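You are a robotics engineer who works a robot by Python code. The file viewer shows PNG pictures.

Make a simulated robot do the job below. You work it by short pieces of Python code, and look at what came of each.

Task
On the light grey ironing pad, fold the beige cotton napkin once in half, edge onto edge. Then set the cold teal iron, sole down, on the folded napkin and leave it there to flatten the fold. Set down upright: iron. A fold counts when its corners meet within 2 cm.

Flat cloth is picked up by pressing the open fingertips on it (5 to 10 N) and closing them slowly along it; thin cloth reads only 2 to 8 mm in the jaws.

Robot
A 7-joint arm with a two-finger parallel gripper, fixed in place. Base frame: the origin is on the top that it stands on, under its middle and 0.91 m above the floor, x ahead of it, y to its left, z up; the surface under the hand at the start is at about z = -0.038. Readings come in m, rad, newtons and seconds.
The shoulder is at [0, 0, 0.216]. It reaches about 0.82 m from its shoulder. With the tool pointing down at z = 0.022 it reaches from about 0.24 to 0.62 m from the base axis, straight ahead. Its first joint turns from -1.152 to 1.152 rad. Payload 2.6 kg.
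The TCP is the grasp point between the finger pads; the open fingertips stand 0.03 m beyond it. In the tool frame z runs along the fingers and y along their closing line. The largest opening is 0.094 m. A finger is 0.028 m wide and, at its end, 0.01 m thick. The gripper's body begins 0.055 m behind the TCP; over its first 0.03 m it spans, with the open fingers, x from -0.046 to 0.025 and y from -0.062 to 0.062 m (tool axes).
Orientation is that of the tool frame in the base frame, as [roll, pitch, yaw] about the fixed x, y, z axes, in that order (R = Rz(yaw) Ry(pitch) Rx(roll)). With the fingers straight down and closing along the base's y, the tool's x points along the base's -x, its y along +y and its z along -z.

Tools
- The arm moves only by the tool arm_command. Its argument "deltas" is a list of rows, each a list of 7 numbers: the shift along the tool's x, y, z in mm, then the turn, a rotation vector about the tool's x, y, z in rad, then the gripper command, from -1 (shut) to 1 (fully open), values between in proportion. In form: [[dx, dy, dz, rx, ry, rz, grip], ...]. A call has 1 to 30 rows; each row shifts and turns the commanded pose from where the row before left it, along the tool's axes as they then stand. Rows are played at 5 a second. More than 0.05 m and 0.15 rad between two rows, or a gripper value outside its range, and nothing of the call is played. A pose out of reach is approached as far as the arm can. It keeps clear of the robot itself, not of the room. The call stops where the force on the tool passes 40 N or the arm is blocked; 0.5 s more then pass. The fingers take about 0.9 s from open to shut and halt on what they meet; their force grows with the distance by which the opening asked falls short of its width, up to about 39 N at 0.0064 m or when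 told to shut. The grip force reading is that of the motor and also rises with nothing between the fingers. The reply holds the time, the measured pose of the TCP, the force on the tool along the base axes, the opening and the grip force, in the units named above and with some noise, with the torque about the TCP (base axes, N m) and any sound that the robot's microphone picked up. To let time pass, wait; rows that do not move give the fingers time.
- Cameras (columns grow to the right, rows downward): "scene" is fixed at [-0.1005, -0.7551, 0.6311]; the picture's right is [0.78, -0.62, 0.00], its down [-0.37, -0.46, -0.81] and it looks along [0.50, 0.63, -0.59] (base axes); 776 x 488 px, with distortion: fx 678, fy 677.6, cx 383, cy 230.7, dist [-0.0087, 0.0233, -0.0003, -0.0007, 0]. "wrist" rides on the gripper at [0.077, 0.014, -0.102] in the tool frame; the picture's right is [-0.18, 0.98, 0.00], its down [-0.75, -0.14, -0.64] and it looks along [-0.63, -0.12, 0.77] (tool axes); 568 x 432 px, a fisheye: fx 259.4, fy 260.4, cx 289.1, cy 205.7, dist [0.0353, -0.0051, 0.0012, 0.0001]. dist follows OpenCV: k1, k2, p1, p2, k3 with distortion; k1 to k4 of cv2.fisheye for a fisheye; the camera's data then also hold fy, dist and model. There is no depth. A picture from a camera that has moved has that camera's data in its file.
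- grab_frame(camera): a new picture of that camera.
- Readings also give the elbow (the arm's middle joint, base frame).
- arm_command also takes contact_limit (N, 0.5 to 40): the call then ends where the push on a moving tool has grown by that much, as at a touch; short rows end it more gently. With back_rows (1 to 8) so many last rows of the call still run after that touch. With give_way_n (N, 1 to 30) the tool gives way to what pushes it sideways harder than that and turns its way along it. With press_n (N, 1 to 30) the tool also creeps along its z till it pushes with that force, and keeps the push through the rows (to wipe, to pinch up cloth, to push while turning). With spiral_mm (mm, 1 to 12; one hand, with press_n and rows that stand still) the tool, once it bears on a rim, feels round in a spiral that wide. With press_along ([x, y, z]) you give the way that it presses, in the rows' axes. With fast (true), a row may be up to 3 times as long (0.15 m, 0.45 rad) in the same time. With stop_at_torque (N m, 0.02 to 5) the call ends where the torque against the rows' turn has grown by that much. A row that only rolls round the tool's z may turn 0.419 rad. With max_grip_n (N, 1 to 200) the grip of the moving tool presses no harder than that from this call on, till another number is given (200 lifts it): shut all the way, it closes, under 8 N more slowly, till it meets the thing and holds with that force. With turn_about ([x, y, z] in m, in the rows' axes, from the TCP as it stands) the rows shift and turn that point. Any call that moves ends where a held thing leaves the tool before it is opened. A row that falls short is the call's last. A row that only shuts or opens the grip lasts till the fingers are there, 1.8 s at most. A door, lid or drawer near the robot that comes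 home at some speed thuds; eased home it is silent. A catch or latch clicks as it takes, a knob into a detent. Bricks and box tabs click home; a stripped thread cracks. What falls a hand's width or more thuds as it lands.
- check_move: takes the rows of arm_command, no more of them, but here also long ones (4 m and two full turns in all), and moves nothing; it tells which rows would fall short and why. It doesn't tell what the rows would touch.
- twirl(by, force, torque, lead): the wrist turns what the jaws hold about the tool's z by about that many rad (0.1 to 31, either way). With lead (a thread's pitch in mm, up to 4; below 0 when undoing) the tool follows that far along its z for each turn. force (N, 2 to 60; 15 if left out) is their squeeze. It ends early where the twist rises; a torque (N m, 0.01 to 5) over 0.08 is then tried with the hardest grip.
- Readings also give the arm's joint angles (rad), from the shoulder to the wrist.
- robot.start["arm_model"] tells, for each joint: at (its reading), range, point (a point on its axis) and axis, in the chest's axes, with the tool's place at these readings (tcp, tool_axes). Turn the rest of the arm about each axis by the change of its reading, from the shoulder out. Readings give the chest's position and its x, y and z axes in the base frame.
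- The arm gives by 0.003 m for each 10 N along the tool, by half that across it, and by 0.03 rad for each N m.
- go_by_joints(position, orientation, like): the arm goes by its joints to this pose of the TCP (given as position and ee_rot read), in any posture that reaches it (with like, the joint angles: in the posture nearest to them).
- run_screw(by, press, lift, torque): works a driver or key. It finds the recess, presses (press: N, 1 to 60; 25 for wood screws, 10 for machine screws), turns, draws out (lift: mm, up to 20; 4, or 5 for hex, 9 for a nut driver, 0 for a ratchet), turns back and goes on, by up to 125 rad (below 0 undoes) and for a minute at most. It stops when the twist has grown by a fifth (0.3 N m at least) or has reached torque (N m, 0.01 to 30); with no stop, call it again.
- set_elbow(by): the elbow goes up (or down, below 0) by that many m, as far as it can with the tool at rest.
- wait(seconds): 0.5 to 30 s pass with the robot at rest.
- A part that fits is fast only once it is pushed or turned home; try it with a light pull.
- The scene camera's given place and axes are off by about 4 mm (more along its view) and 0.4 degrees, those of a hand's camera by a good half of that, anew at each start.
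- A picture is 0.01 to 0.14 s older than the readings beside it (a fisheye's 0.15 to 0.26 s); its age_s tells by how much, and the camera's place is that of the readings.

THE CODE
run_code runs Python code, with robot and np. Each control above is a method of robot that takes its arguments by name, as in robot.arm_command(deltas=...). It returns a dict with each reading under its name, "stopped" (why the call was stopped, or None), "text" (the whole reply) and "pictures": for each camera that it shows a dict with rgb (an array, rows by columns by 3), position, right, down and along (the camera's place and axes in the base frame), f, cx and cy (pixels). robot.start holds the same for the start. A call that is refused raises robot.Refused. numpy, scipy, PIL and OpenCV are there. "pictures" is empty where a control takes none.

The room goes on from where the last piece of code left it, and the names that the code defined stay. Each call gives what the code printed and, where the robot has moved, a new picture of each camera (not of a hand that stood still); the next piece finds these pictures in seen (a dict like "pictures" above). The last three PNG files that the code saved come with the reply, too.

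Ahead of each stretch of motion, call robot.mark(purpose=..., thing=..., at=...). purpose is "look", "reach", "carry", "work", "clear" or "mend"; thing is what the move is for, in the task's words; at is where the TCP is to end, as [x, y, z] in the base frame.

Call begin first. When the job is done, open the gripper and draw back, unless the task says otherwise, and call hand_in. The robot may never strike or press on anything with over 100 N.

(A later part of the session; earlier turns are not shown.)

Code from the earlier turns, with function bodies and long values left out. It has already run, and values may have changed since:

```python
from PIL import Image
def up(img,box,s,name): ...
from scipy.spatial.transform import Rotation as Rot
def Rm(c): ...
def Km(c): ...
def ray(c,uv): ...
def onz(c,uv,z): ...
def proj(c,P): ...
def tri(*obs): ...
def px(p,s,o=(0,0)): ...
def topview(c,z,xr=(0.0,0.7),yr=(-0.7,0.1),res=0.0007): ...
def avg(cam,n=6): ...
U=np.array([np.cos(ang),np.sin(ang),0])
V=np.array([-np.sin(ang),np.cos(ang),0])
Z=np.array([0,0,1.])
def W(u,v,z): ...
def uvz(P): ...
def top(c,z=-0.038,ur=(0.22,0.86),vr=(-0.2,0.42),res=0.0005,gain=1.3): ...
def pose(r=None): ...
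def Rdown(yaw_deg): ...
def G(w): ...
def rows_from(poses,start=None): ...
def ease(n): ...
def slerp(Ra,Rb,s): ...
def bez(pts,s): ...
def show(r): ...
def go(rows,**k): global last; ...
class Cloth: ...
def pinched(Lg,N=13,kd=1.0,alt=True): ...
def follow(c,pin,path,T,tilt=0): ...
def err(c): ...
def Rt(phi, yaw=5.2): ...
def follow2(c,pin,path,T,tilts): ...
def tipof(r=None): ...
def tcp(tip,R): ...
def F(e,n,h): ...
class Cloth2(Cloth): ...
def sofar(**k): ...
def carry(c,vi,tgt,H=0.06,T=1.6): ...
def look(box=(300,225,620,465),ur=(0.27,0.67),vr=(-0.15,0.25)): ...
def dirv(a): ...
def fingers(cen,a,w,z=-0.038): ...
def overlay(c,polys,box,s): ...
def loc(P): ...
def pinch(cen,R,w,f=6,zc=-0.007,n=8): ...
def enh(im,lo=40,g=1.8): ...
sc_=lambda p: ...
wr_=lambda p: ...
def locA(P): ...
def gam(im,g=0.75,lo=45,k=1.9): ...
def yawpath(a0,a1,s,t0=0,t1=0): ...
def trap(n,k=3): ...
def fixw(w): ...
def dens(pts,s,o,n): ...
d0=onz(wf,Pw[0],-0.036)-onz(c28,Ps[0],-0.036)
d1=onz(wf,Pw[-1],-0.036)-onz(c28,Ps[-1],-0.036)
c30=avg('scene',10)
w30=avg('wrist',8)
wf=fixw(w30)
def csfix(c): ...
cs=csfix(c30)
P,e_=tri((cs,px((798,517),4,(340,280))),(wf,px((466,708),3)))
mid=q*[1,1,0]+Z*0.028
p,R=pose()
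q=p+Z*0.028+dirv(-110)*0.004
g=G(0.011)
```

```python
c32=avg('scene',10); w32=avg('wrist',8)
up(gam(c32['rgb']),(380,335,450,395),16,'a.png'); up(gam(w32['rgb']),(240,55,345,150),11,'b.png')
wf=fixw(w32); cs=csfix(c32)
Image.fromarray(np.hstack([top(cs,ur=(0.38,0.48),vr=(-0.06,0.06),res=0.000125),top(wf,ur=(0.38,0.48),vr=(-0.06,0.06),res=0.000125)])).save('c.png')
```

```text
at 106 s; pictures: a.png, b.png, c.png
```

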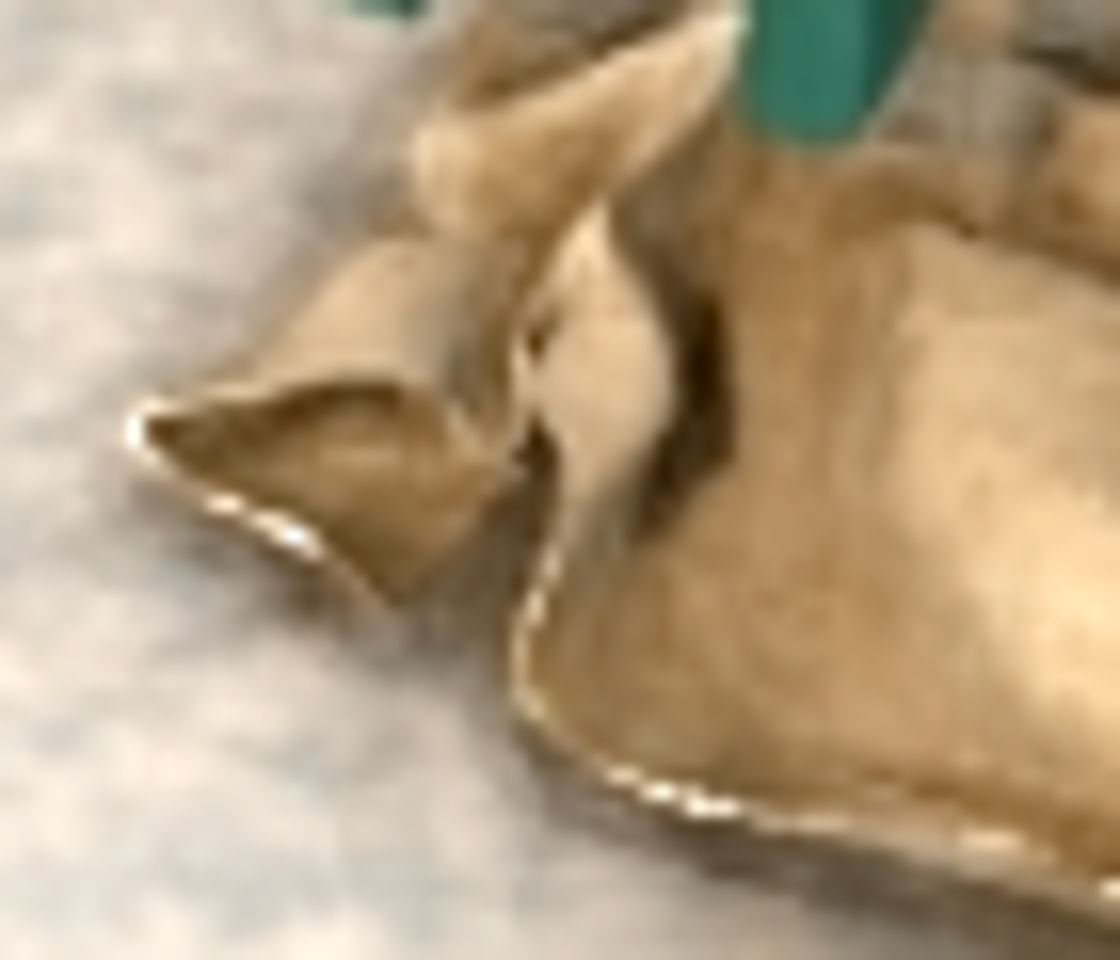

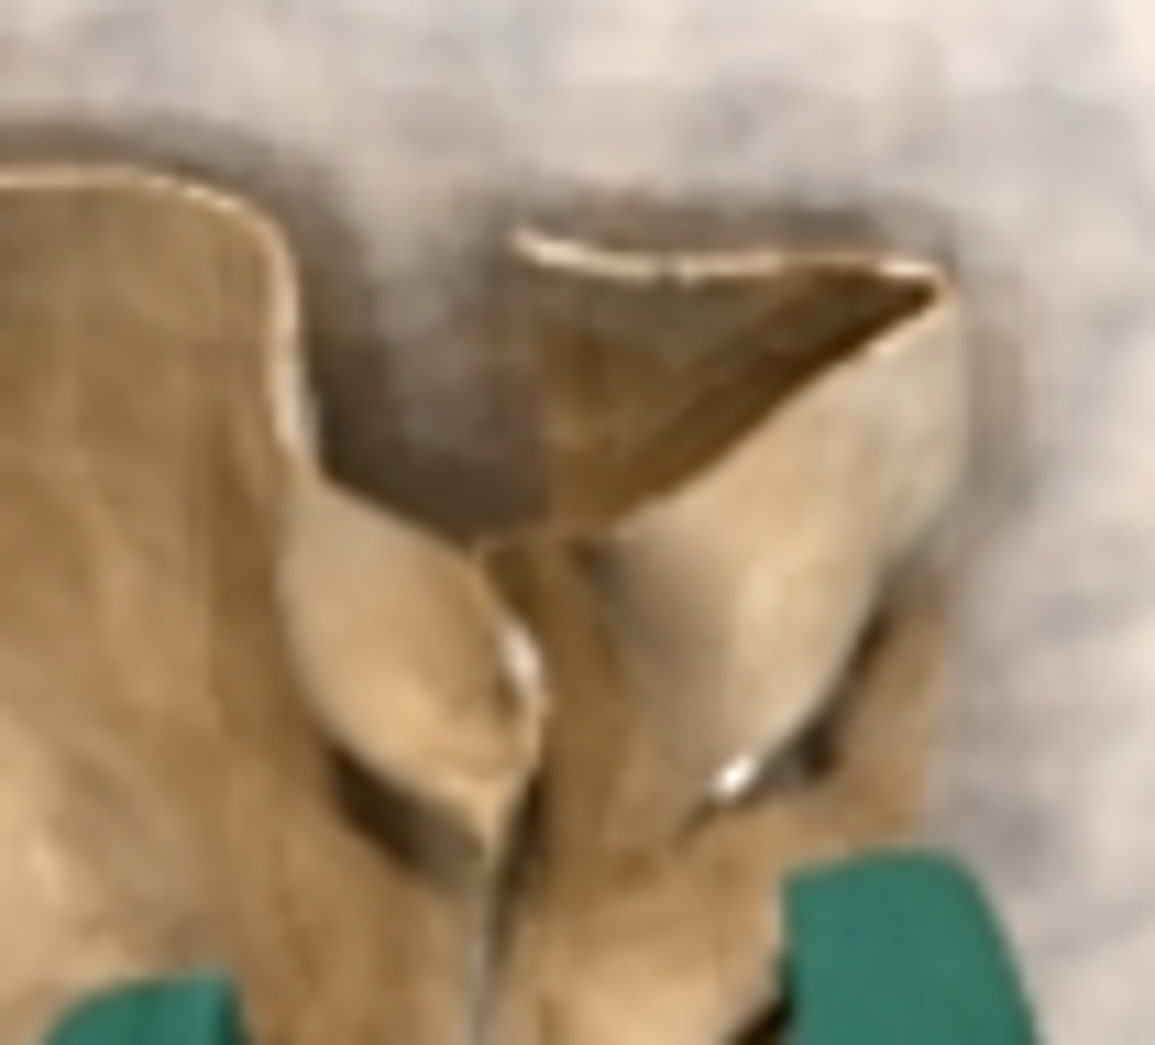

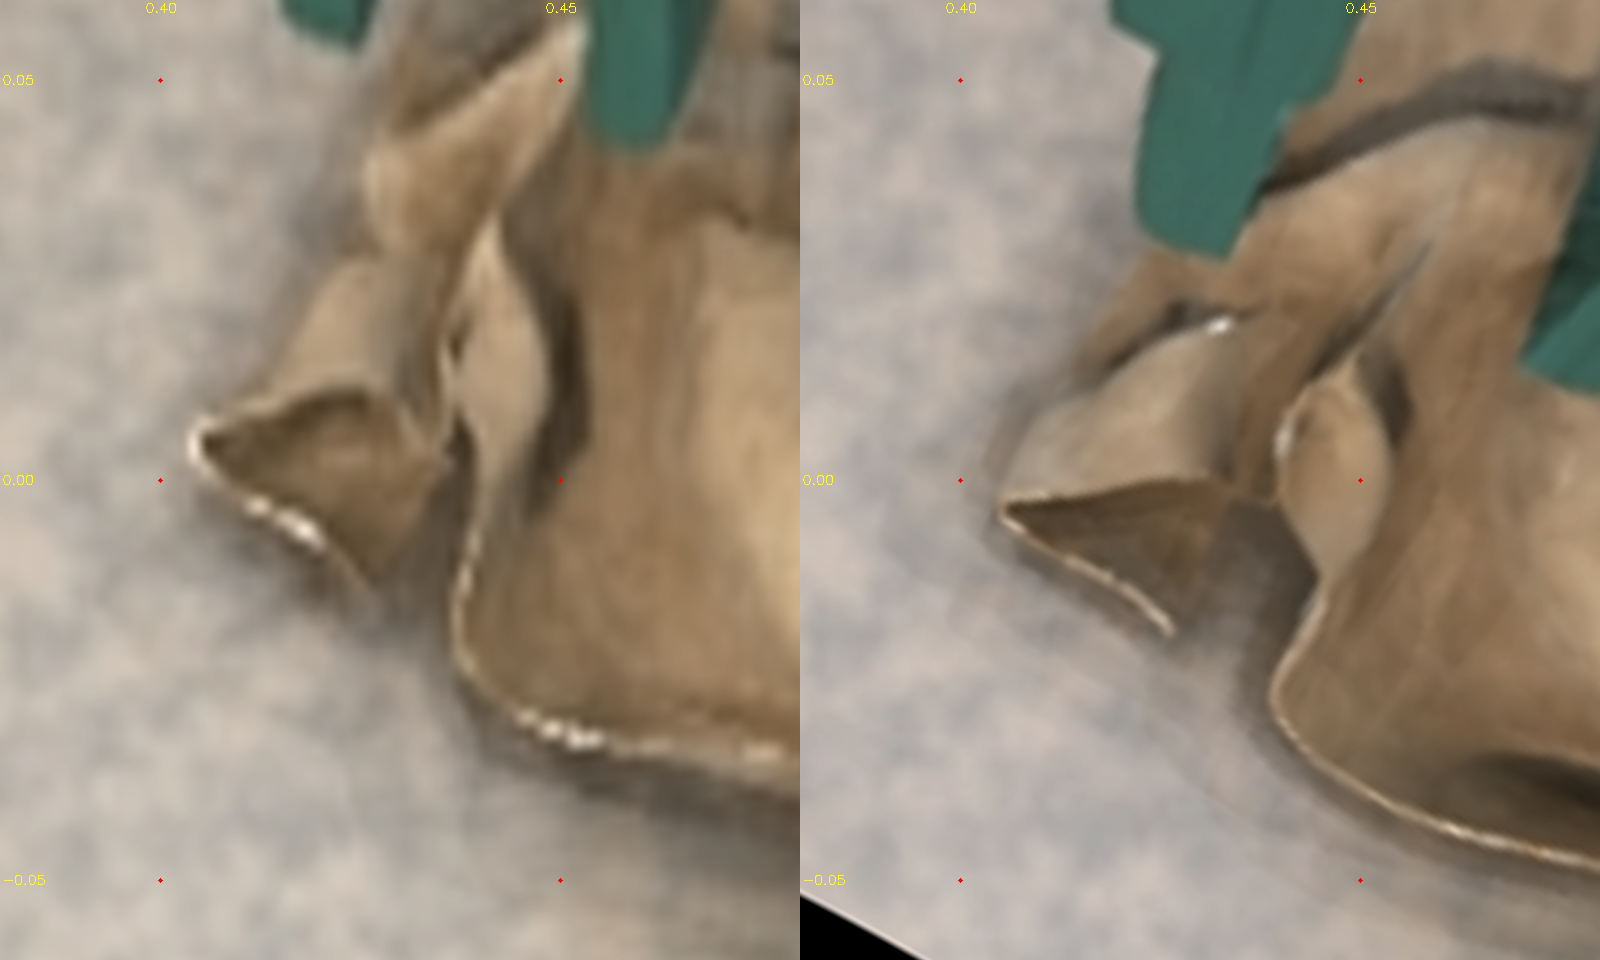

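```python
p,_=pose(); cen=W(0.4212,-0.0225,0); R=Rt(0,0)
robot.mark(purpose='mend',thing='beige cotton napkin',at=list(map(float,cen+Z*-0.007)))
n=7; ctrl=[p,cen+Z*0.038,cen+Z*0.028,cen+Z*0.006]
go(rows_from([(bez(ctrl,s),yawpath(-20,0,min(1,s*1.4)),-1) for s in np.arange(1,n+1)/n]+[(cen+Z*0.001,R,-1),(cen+Z*-0.002,R,-1)]))
go([[0,0,0,0,0,0,-1]]*5,press_n=4)
c33,w33=look(box=(340,280,560,445))
```

```text
stopped None t 108.2 uvz [ 0.4215 -0.0218 -0.0039] rot [3.141, 0.001, -2.33] F [-0.1, 0.0, 0.6] M [-0.01, -0.01, 0.01] w 0.0001 gf 26.8 q [0.829, 0.705, 0.03, 1.829, -0.213, 0.705, -1.773]
  > joints allow a turn about the tool's z of: [6.283, -1.396]
stopped None t 109.4 uvz [ 0.4216 -0.021  -0.0064] rot [3.141, 0.003, -2.33] F [-0.9, 0.9, 4.6] M [0.06, -0.02, 0.04] w 0.0001 gf 27.1 q [0.829, 0.71, 0.031, 1.829, -0.211, 0.698, -1.773]
  > mean force: [-0.94, 0.17, 2.47]
  > joints allow a turn about the tool's z of: [6.283, -1.396]
at 109 s; pictures: scene, wrist, a.png, b.png, c.png
```

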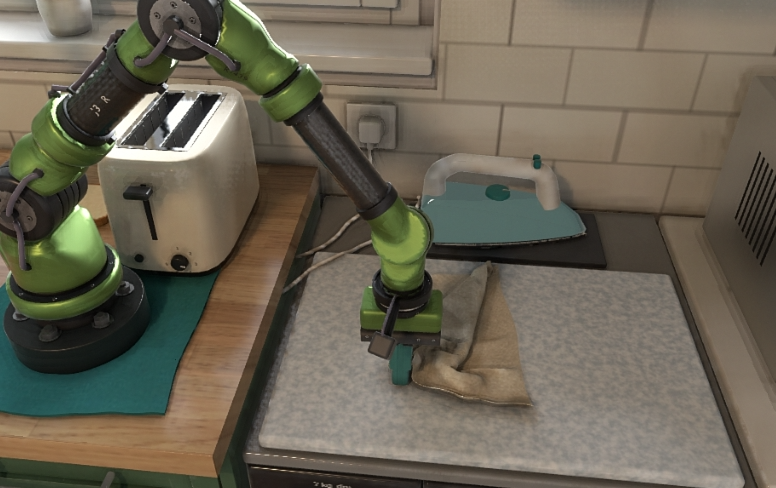

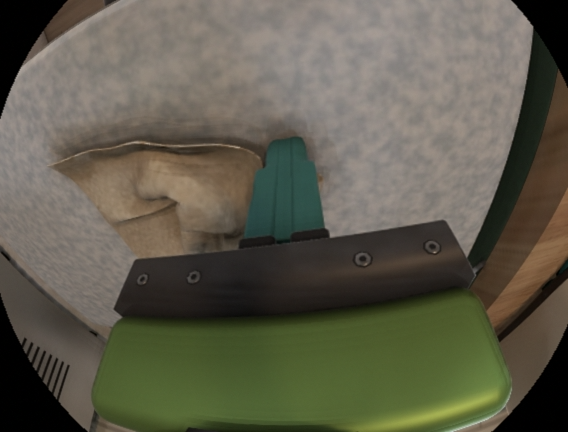

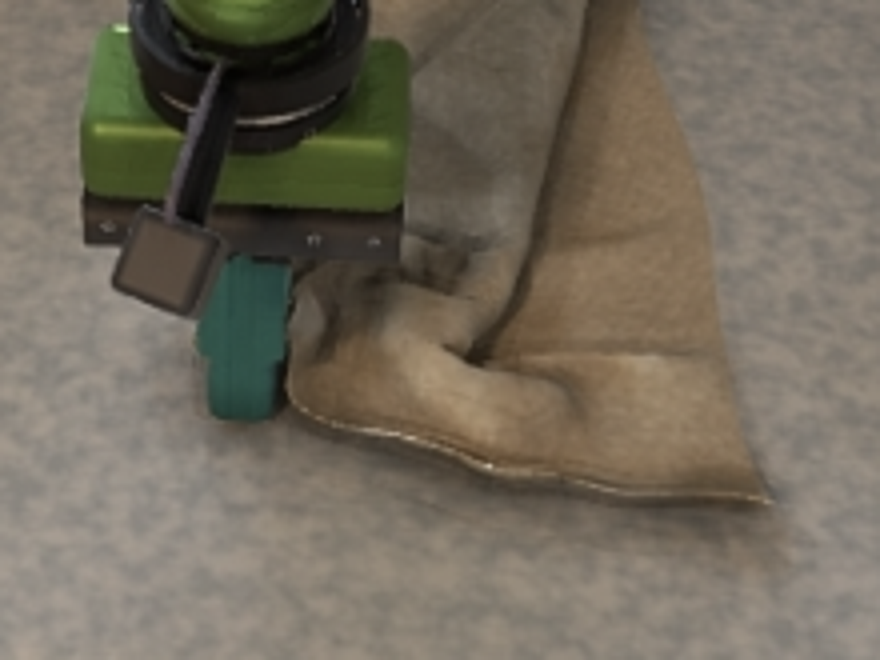

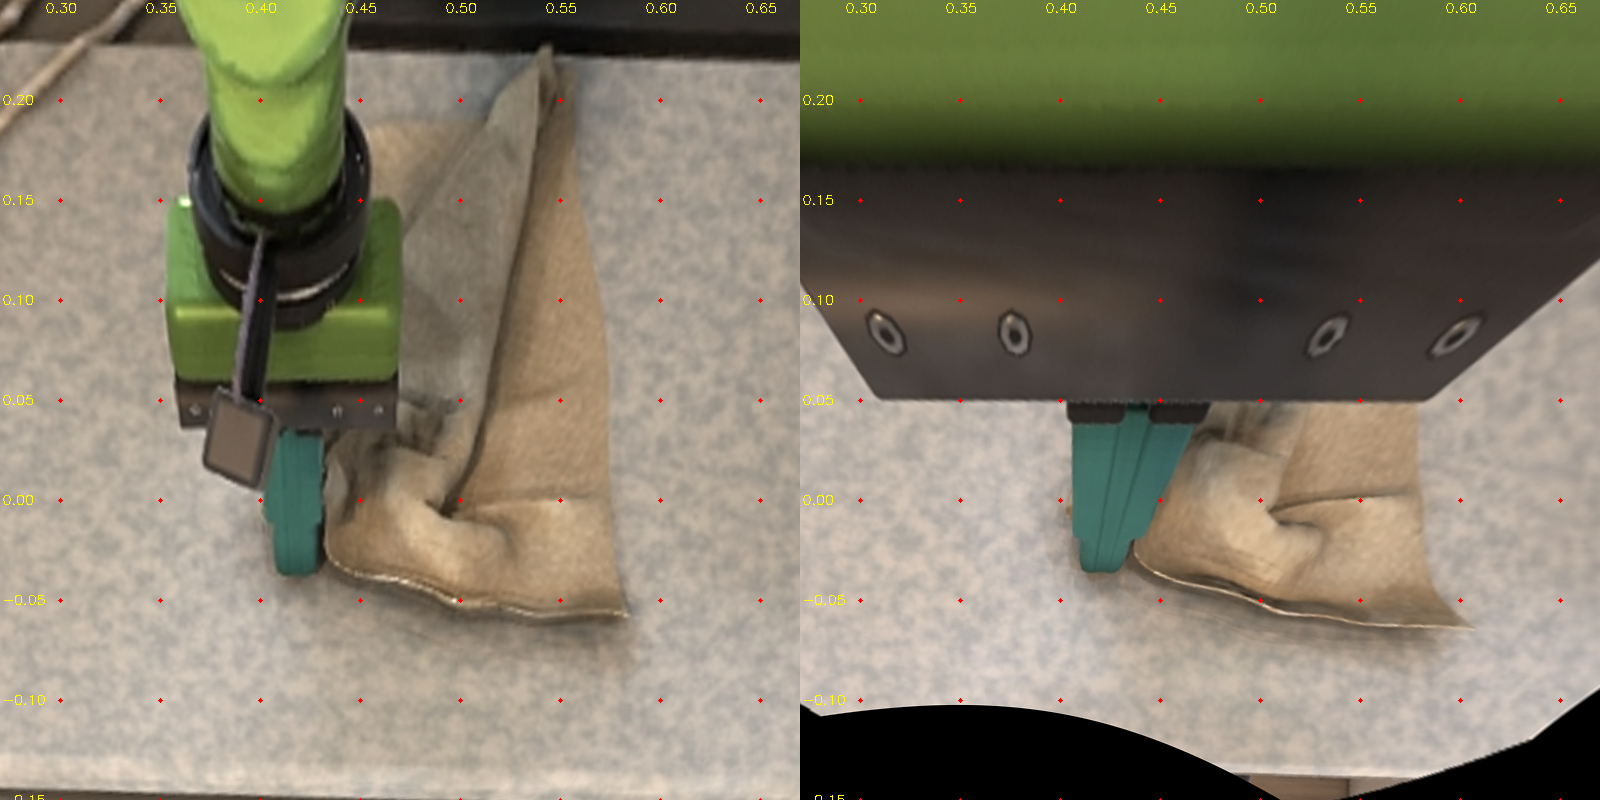

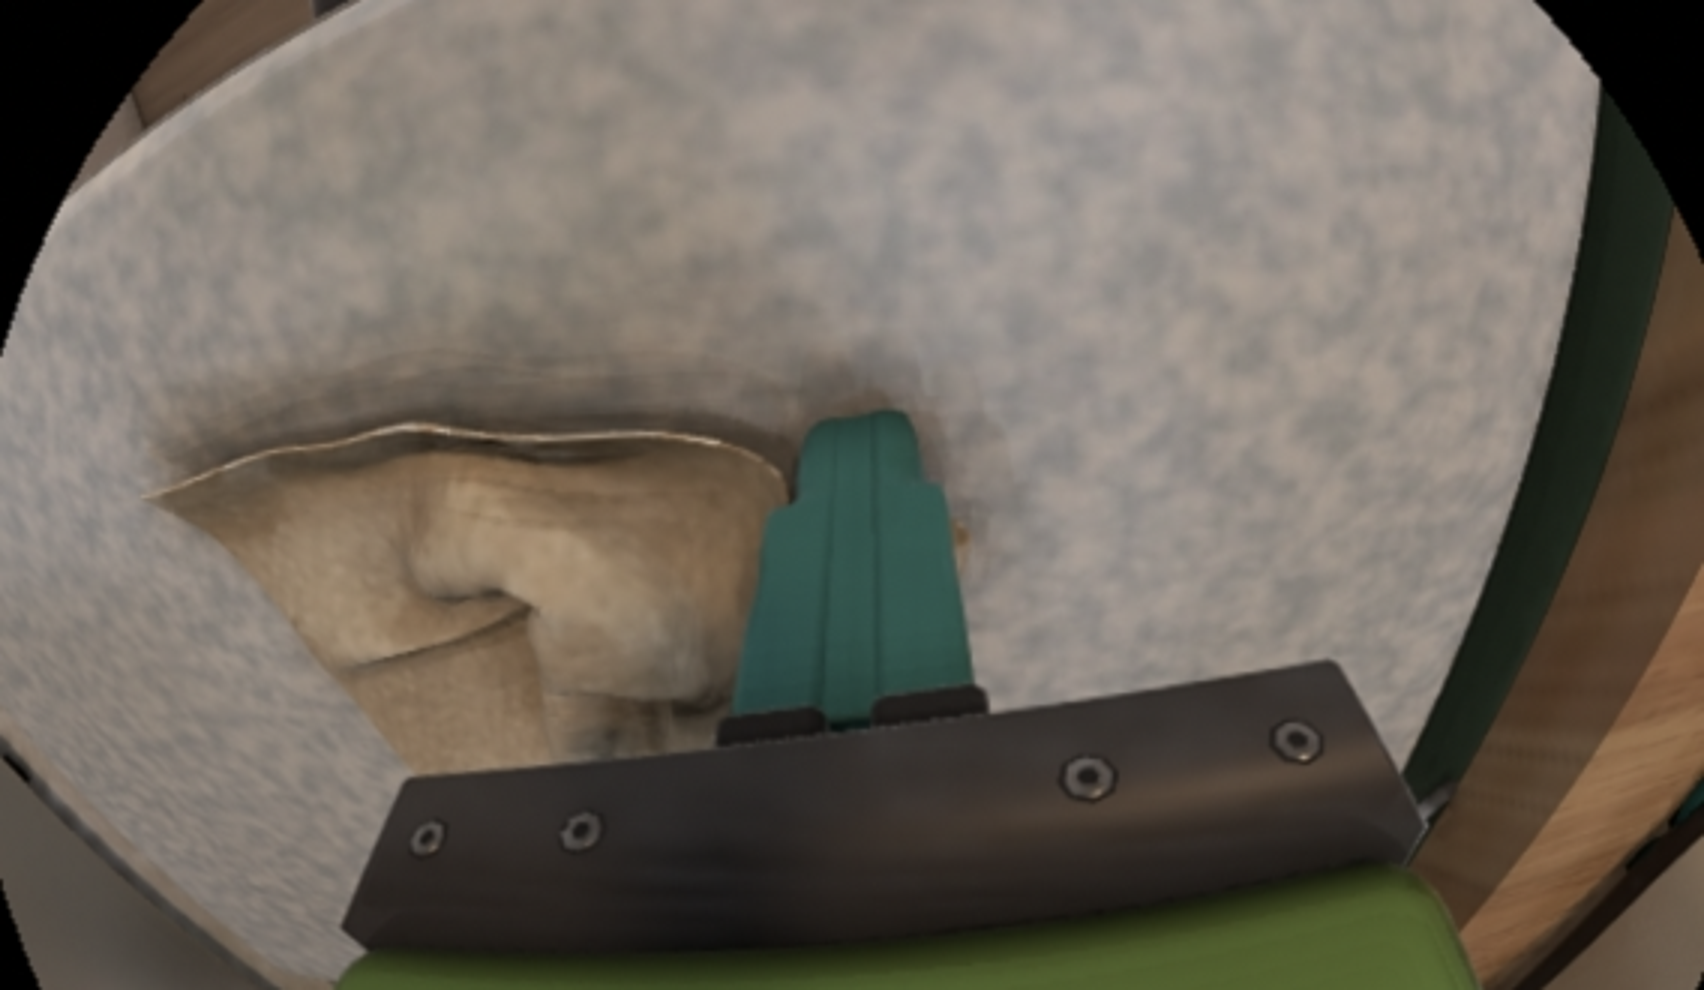

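```python
p,R=pose(); z=p[2]
t0=W(0.4255,-0.021,0); off=(p-t0)*[1,1,0]
ctrl=[t0,W(0.397,-0.026,0),W(0.367,0.007,0)]
poses=[]
for s in trap(18,3):
    a=-110*s
    poses.append((bez(ctrl,s)+Rot.from_euler('z',a,degrees=True).apply(off)+Z*z,Rt(0,a),-1))
robot.mark(purpose='mend',thing='beige cotton napkin',at=list(map(float,poses[-1][0])))
go(rows_from(poses),press_n=4)
c34,w34=look(box=(320,260,560,440))
```

```text
stopped None t 113.5 uvz [ 0.3686  0.0098 -0.007 ] rot [3.138, 0.006, 2.038] F [0.6, -1.9, 2.8] M [-0.06, 0.0, -0.01] w 0.0001 gf 27.0 q [0.363, 0.651, -0.428, 2.058, 0.367, 0.614, -0.223]
  > joints allow a turn about the tool's z of: [4.538, -3.665]
at 114 s; pictures: scene, wrist, a.png, b.png, c.png
```

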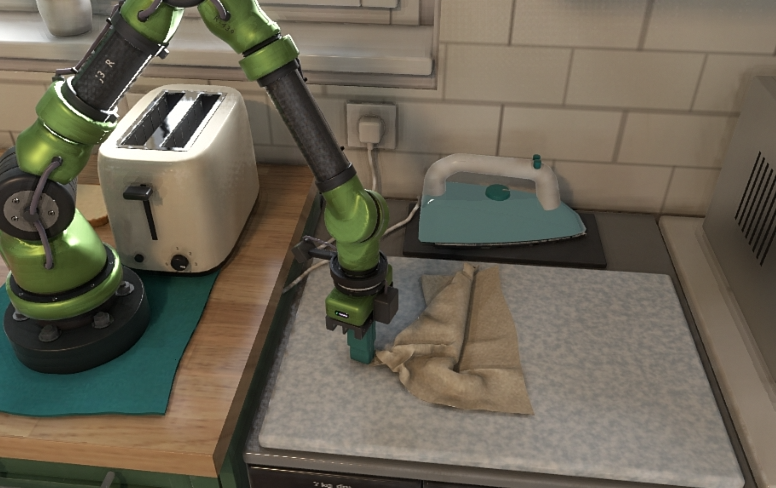

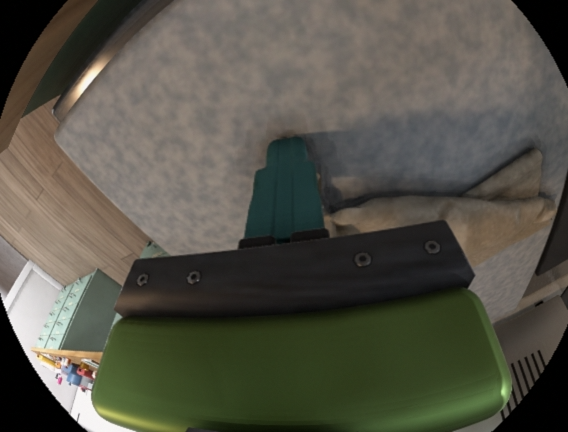

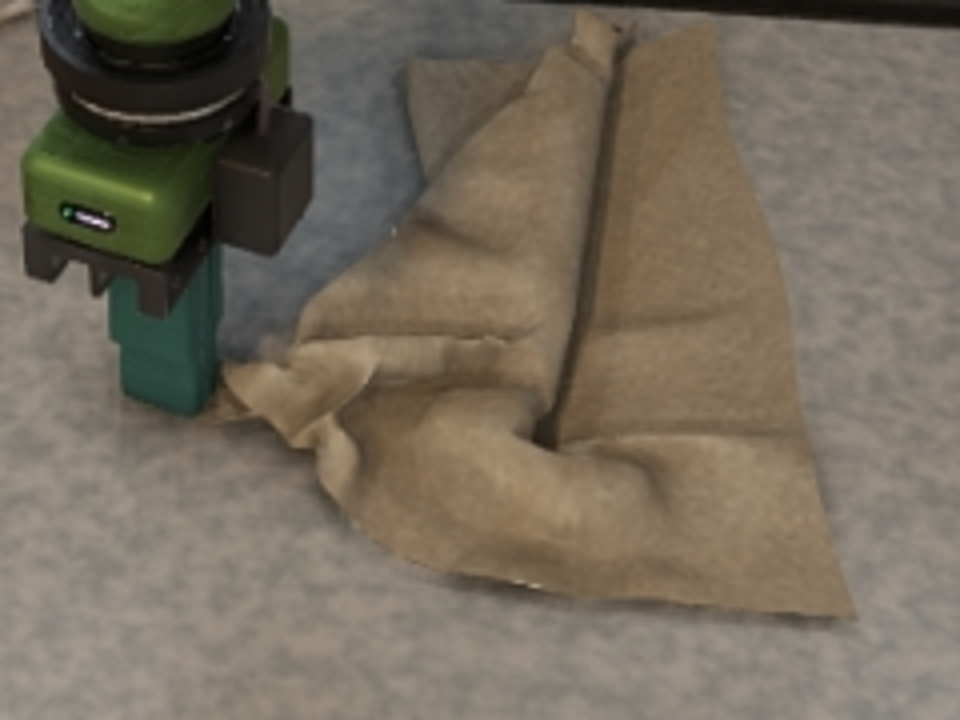

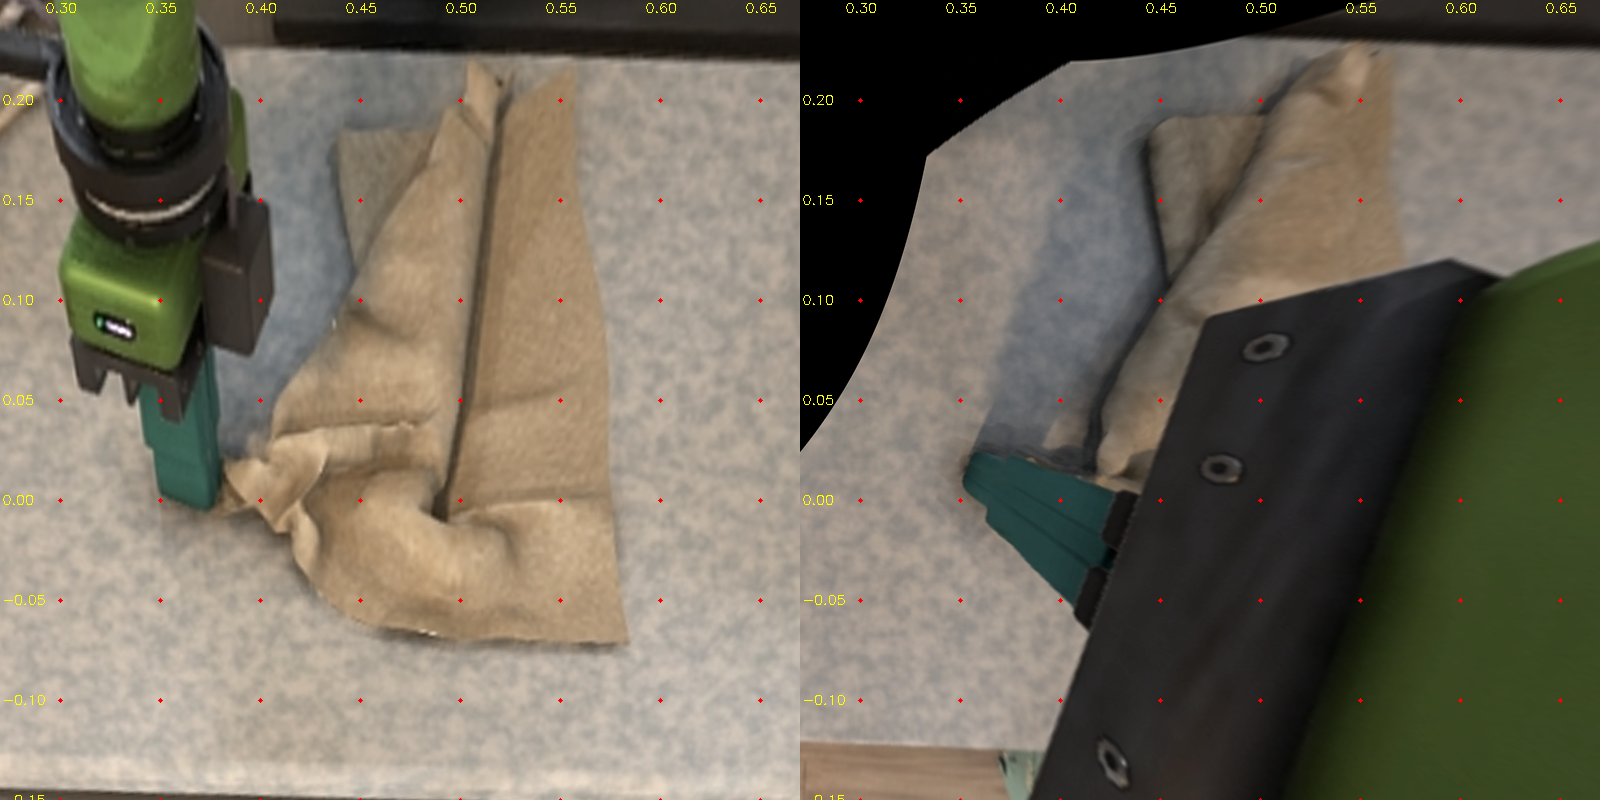

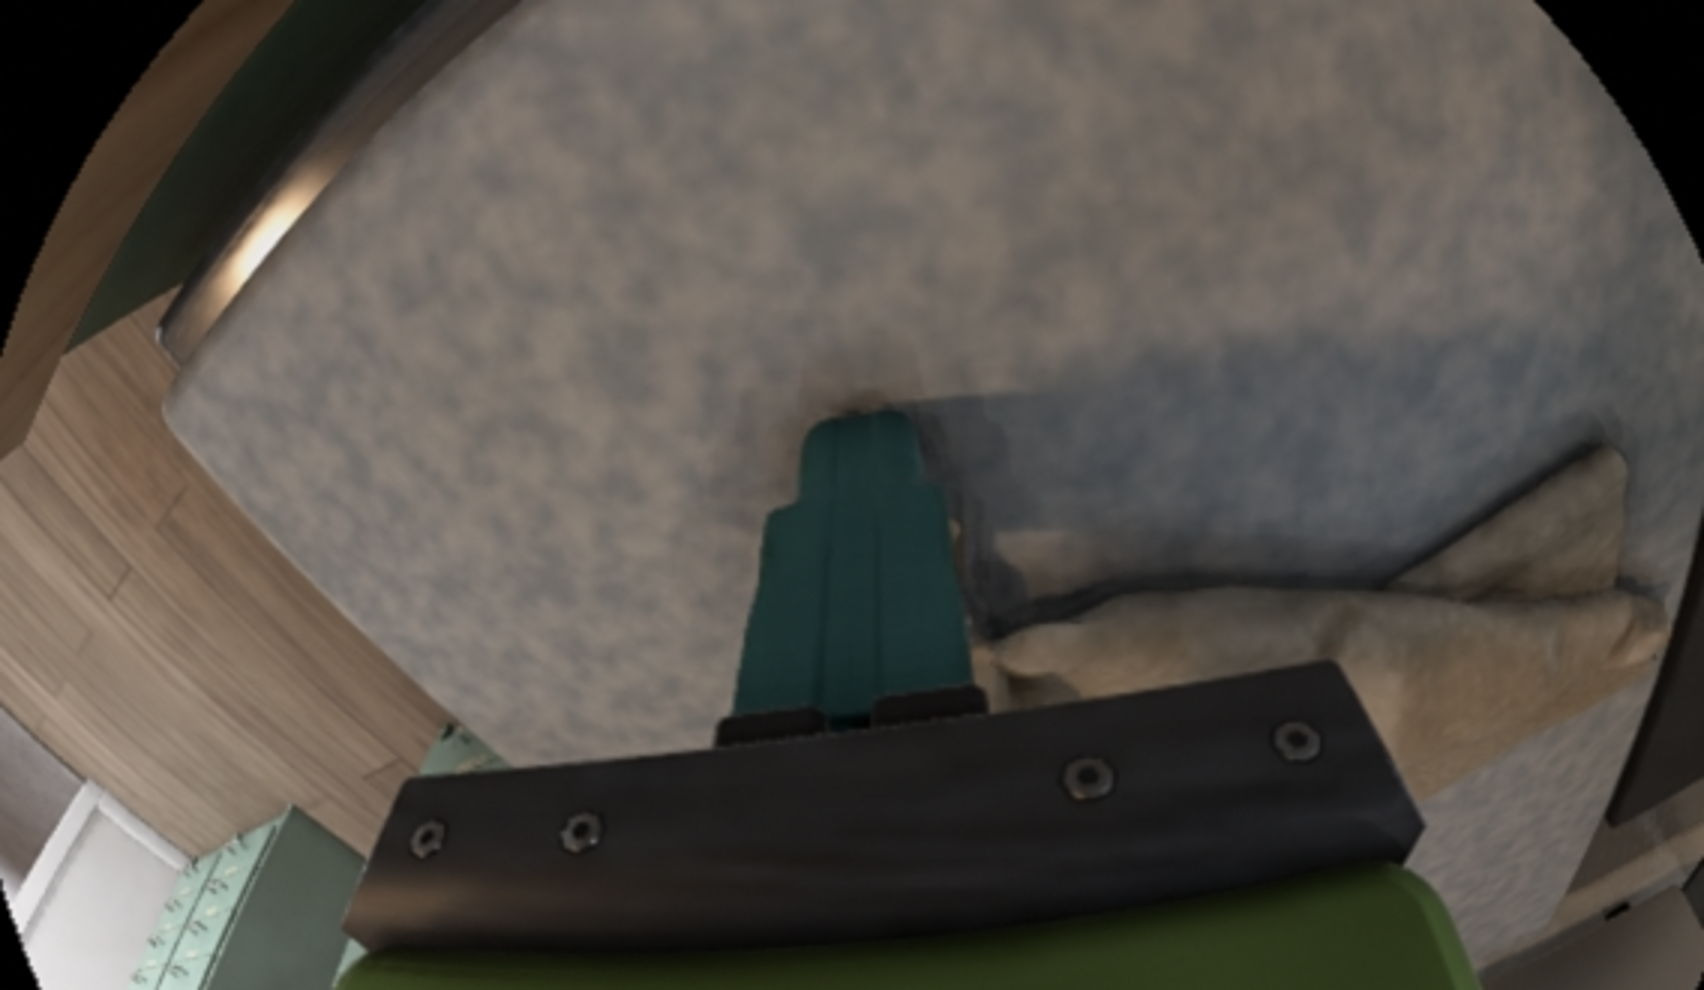

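```python
p,R=pose(); q=W(0.405,-0.025,0.045)
robot.mark(purpose='mend',thing='beige cotton napkin',at=list(map(float,q)))
S=ease(8)
go(rows_from([(bez([p,p+Z*0.035,q],s),yawpath(-110,-86,max(0,s-0.15)/0.85),-1 if s<0.3 else G(0.05)) for s in S]))
c35,w35=look(box=(330,250,560,430))
```

```text
stopped None t 115.5 uvz [ 0.406  -0.0242  0.0438] rot [3.141, -0.003, 2.46] F [0.0, -0.3, -0.1] M [0.03, -0.02, 0.02] w 0.0498 gf 0.0 q [0.501, 0.592, -0.389, 1.892, 0.105, 0.843, -0.618]
  > joints allow a turn about the tool's z of: [5.236, -2.793]
at 115 s; pictures: scene, wrist, a.png, b.png, c.png
```

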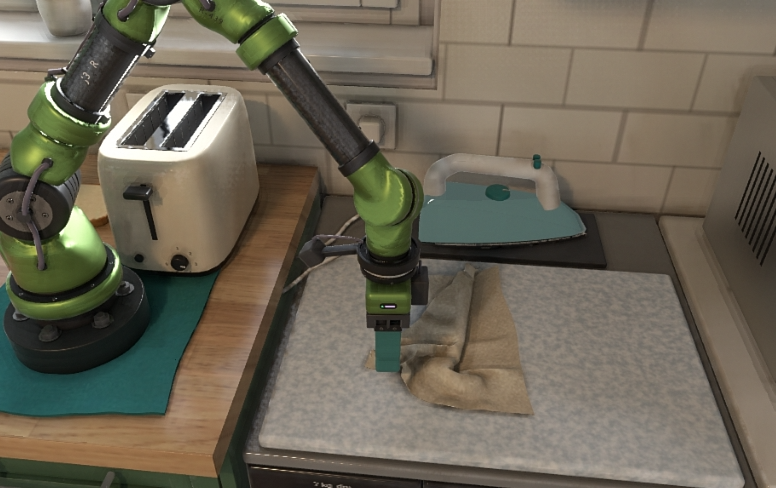

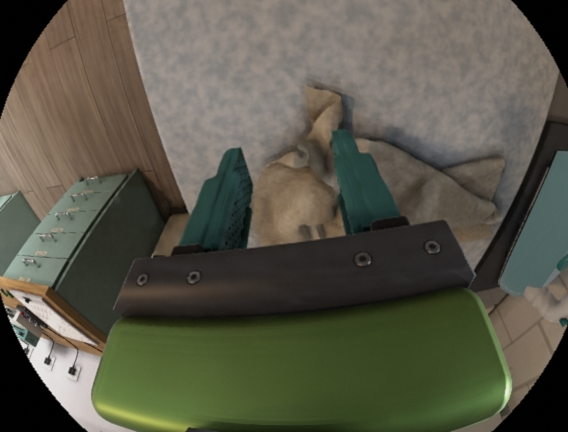

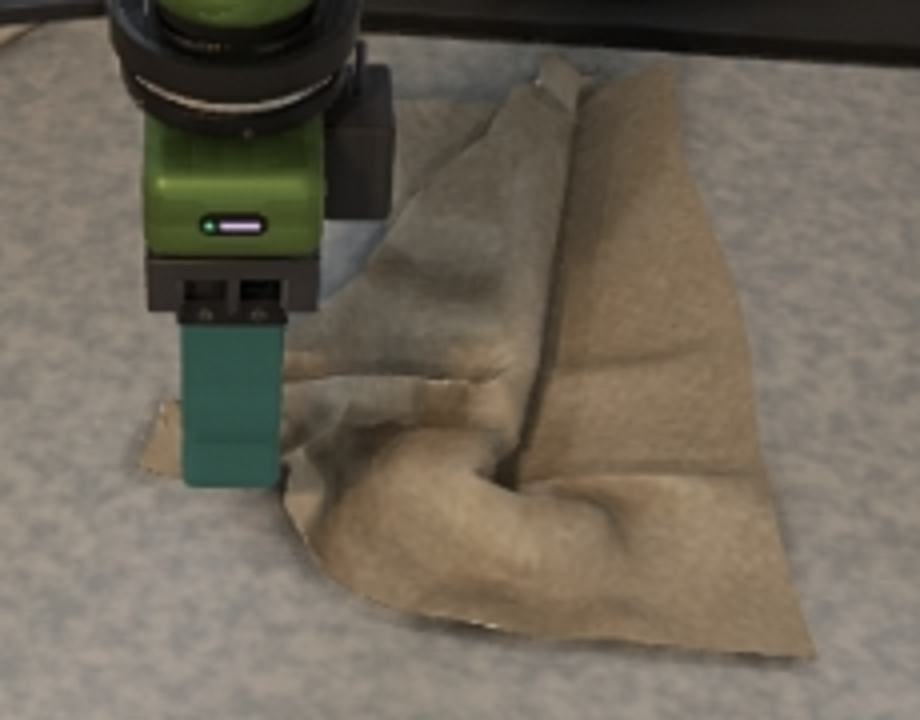

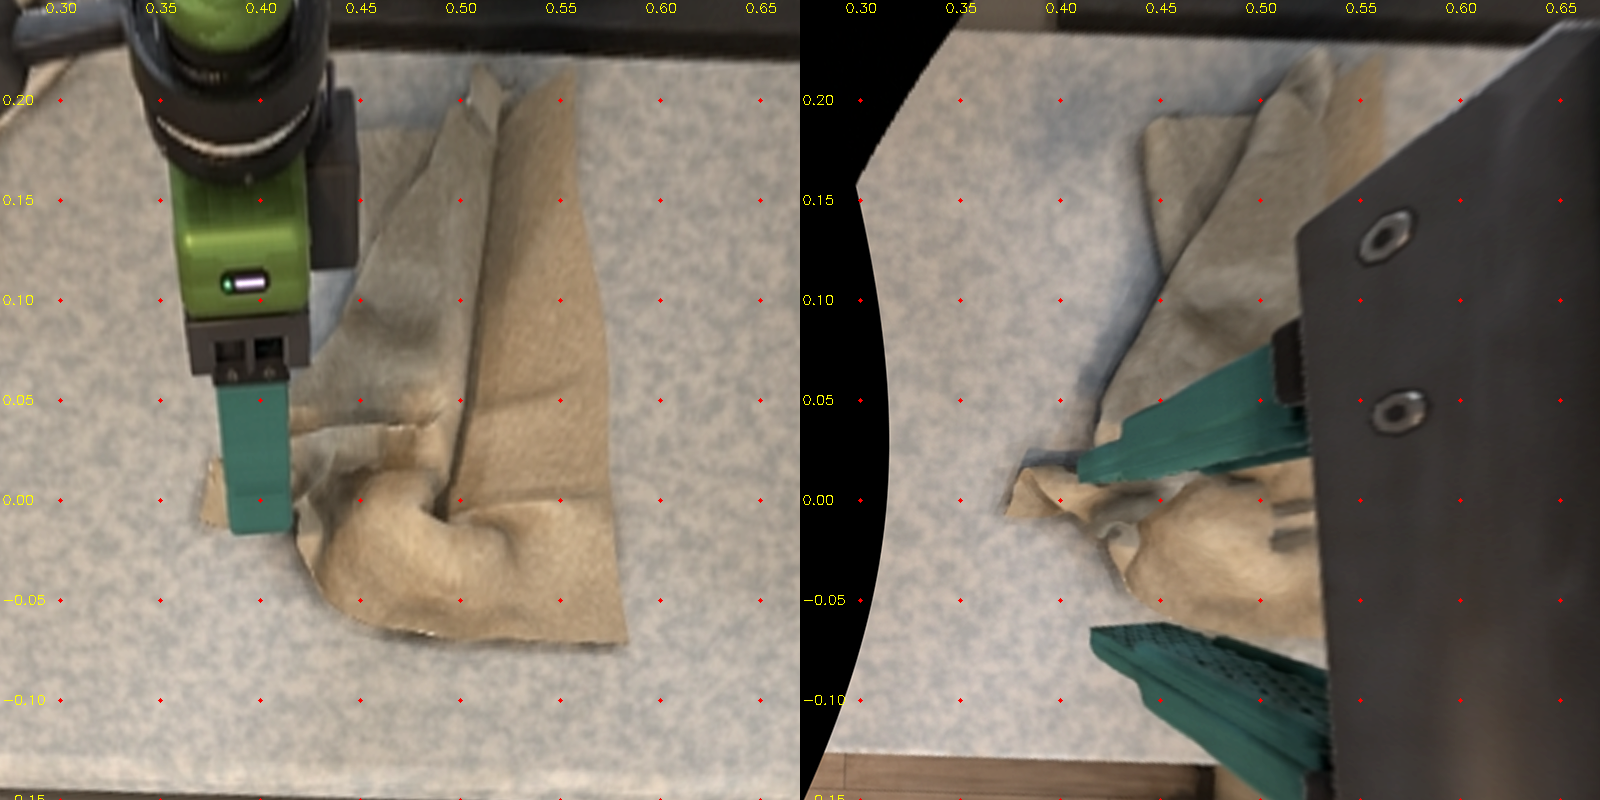

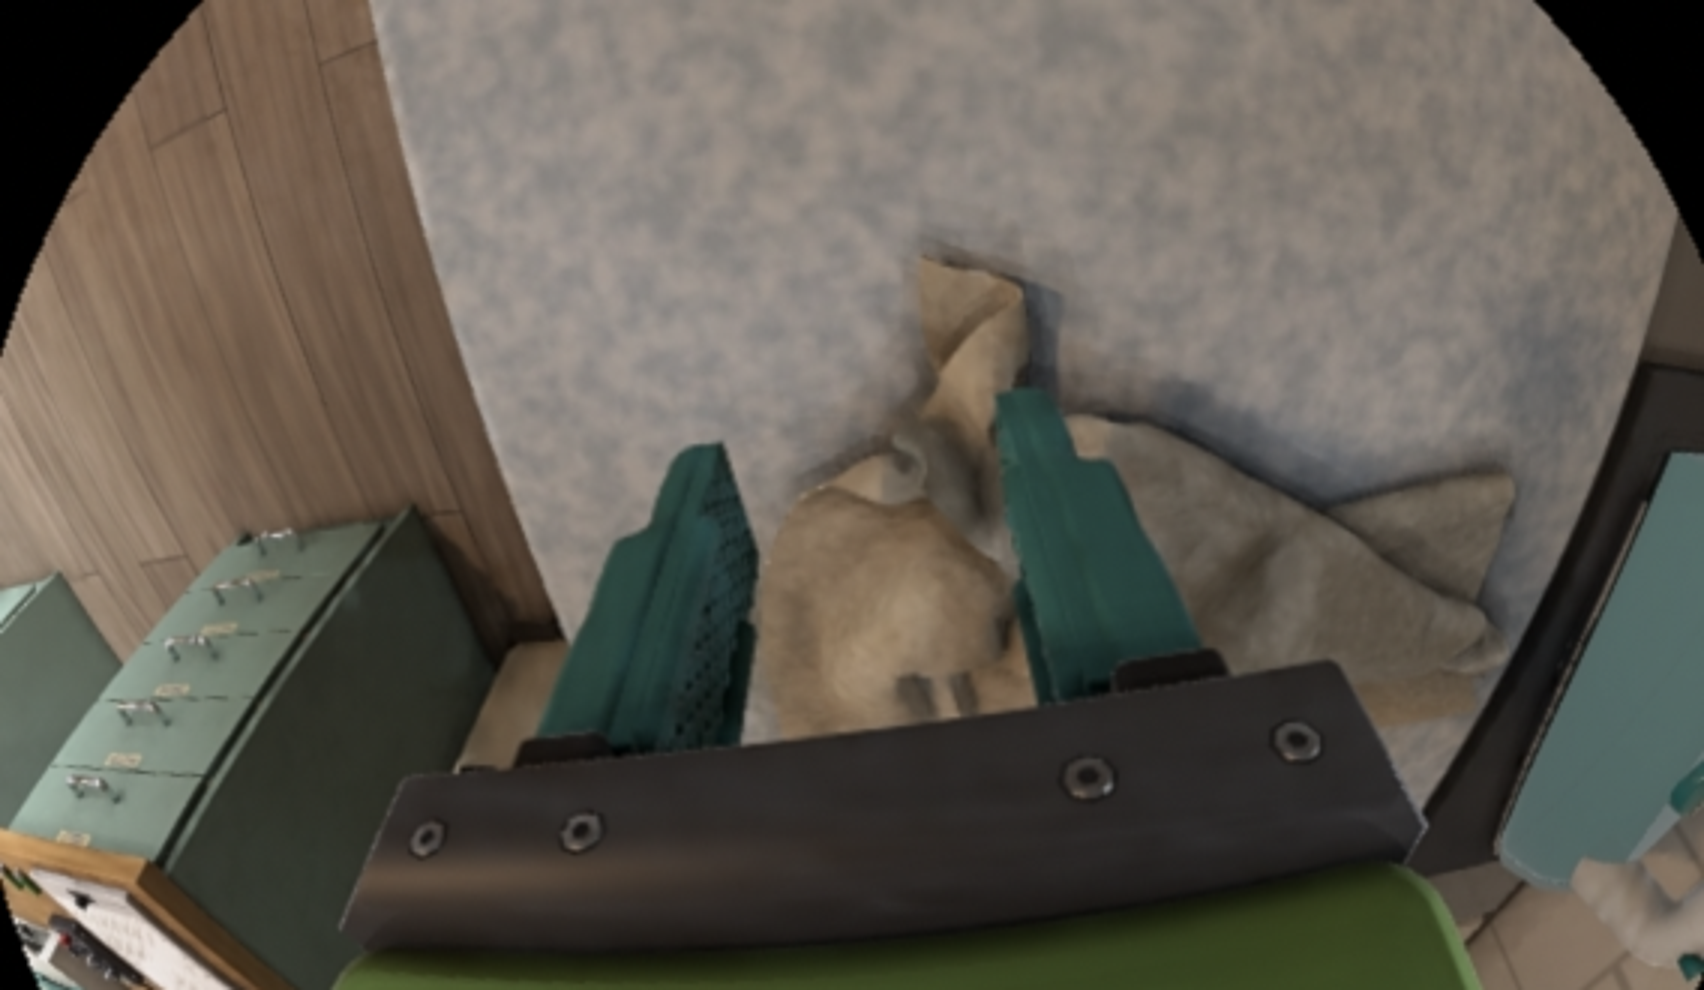

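```python
p,_=pose(); cen=W(0.459,-0.0605,0); a=-96; R=Rt(0,a)
robot.mark(purpose='mend',thing='beige cotton napkin',at=list(map(float,cen+Z*-0.007)))
n=8; ctrl=[p,cen+Z*0.044+dirv(-90)*0.004,cen+Z*0.03+dirv(-90)*0.004,cen+Z*0.006]
go(rows_from([(bez(ctrl,s),yawpath(-86,a,min(1,s*1.4)),-1) for s in np.arange(1,n+1)/n]+[(cen+Z*0.001,R,-1),(cen+Z*-0.002,R,-1)]))
go([[0,0,0,0,0,0,-1]]*5,press_n=4)
p,R=pose(); q=p+U*0.004-V*0.040
robot.mark(purpose='mend',thing='beige cotton napkin',at=list(map(float,q)))
go(rows_from([(p+(q-p)*s,R,-1) for s in trap(10,3)]),press_n=4)
c36,w36=look(box=(330,250,570,445))
```

```text
stopped None t 117.7 uvz [ 0.4581 -0.061  -0.0019] rot [-3.137, -0.006, 2.294] F [-0.6, -0.5, 0.3] M [0.01, 0.03, 0.0] w 0.0 gf 30.3 q [0.607, 0.831, -0.382, 1.639, 0.176, 0.881, -0.56]
  > joints allow a turn about the tool's z of: [4.712, -2.967]
stopped None t 118.9 uvz [ 0.4583 -0.0613 -0.0069] rot [-3.137, -0.006, 2.294] F [-0.5, 1.1, 5.6] M [0.03, 0.0, 0.04] w 0.0 gf 30.5 q [0.611, 0.84, -0.379, 1.639, 0.182, 0.873, -0.562]
  > mean force: [-0.5, 0.44, 2.16]
  > joints allow a turn about the tool's z of: [4.712, -2.967]
stopped None t 121.4 uvz [ 0.4624 -0.1    -0.0054] rot [3.139, -0.002, 2.285] F [0.7, 0.8, 3.3] M [0.04, -0.02, 0.01] w 0.0 gf 30.3 q [0.703, 0.86, -0.372, 1.59, 0.173, 0.899, -0.639]
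  > joints allow a turn about the tool's z of: [4.887, -2.793]
at 121 s; pictures: scene, wrist, a.png, b.png, c.png
```

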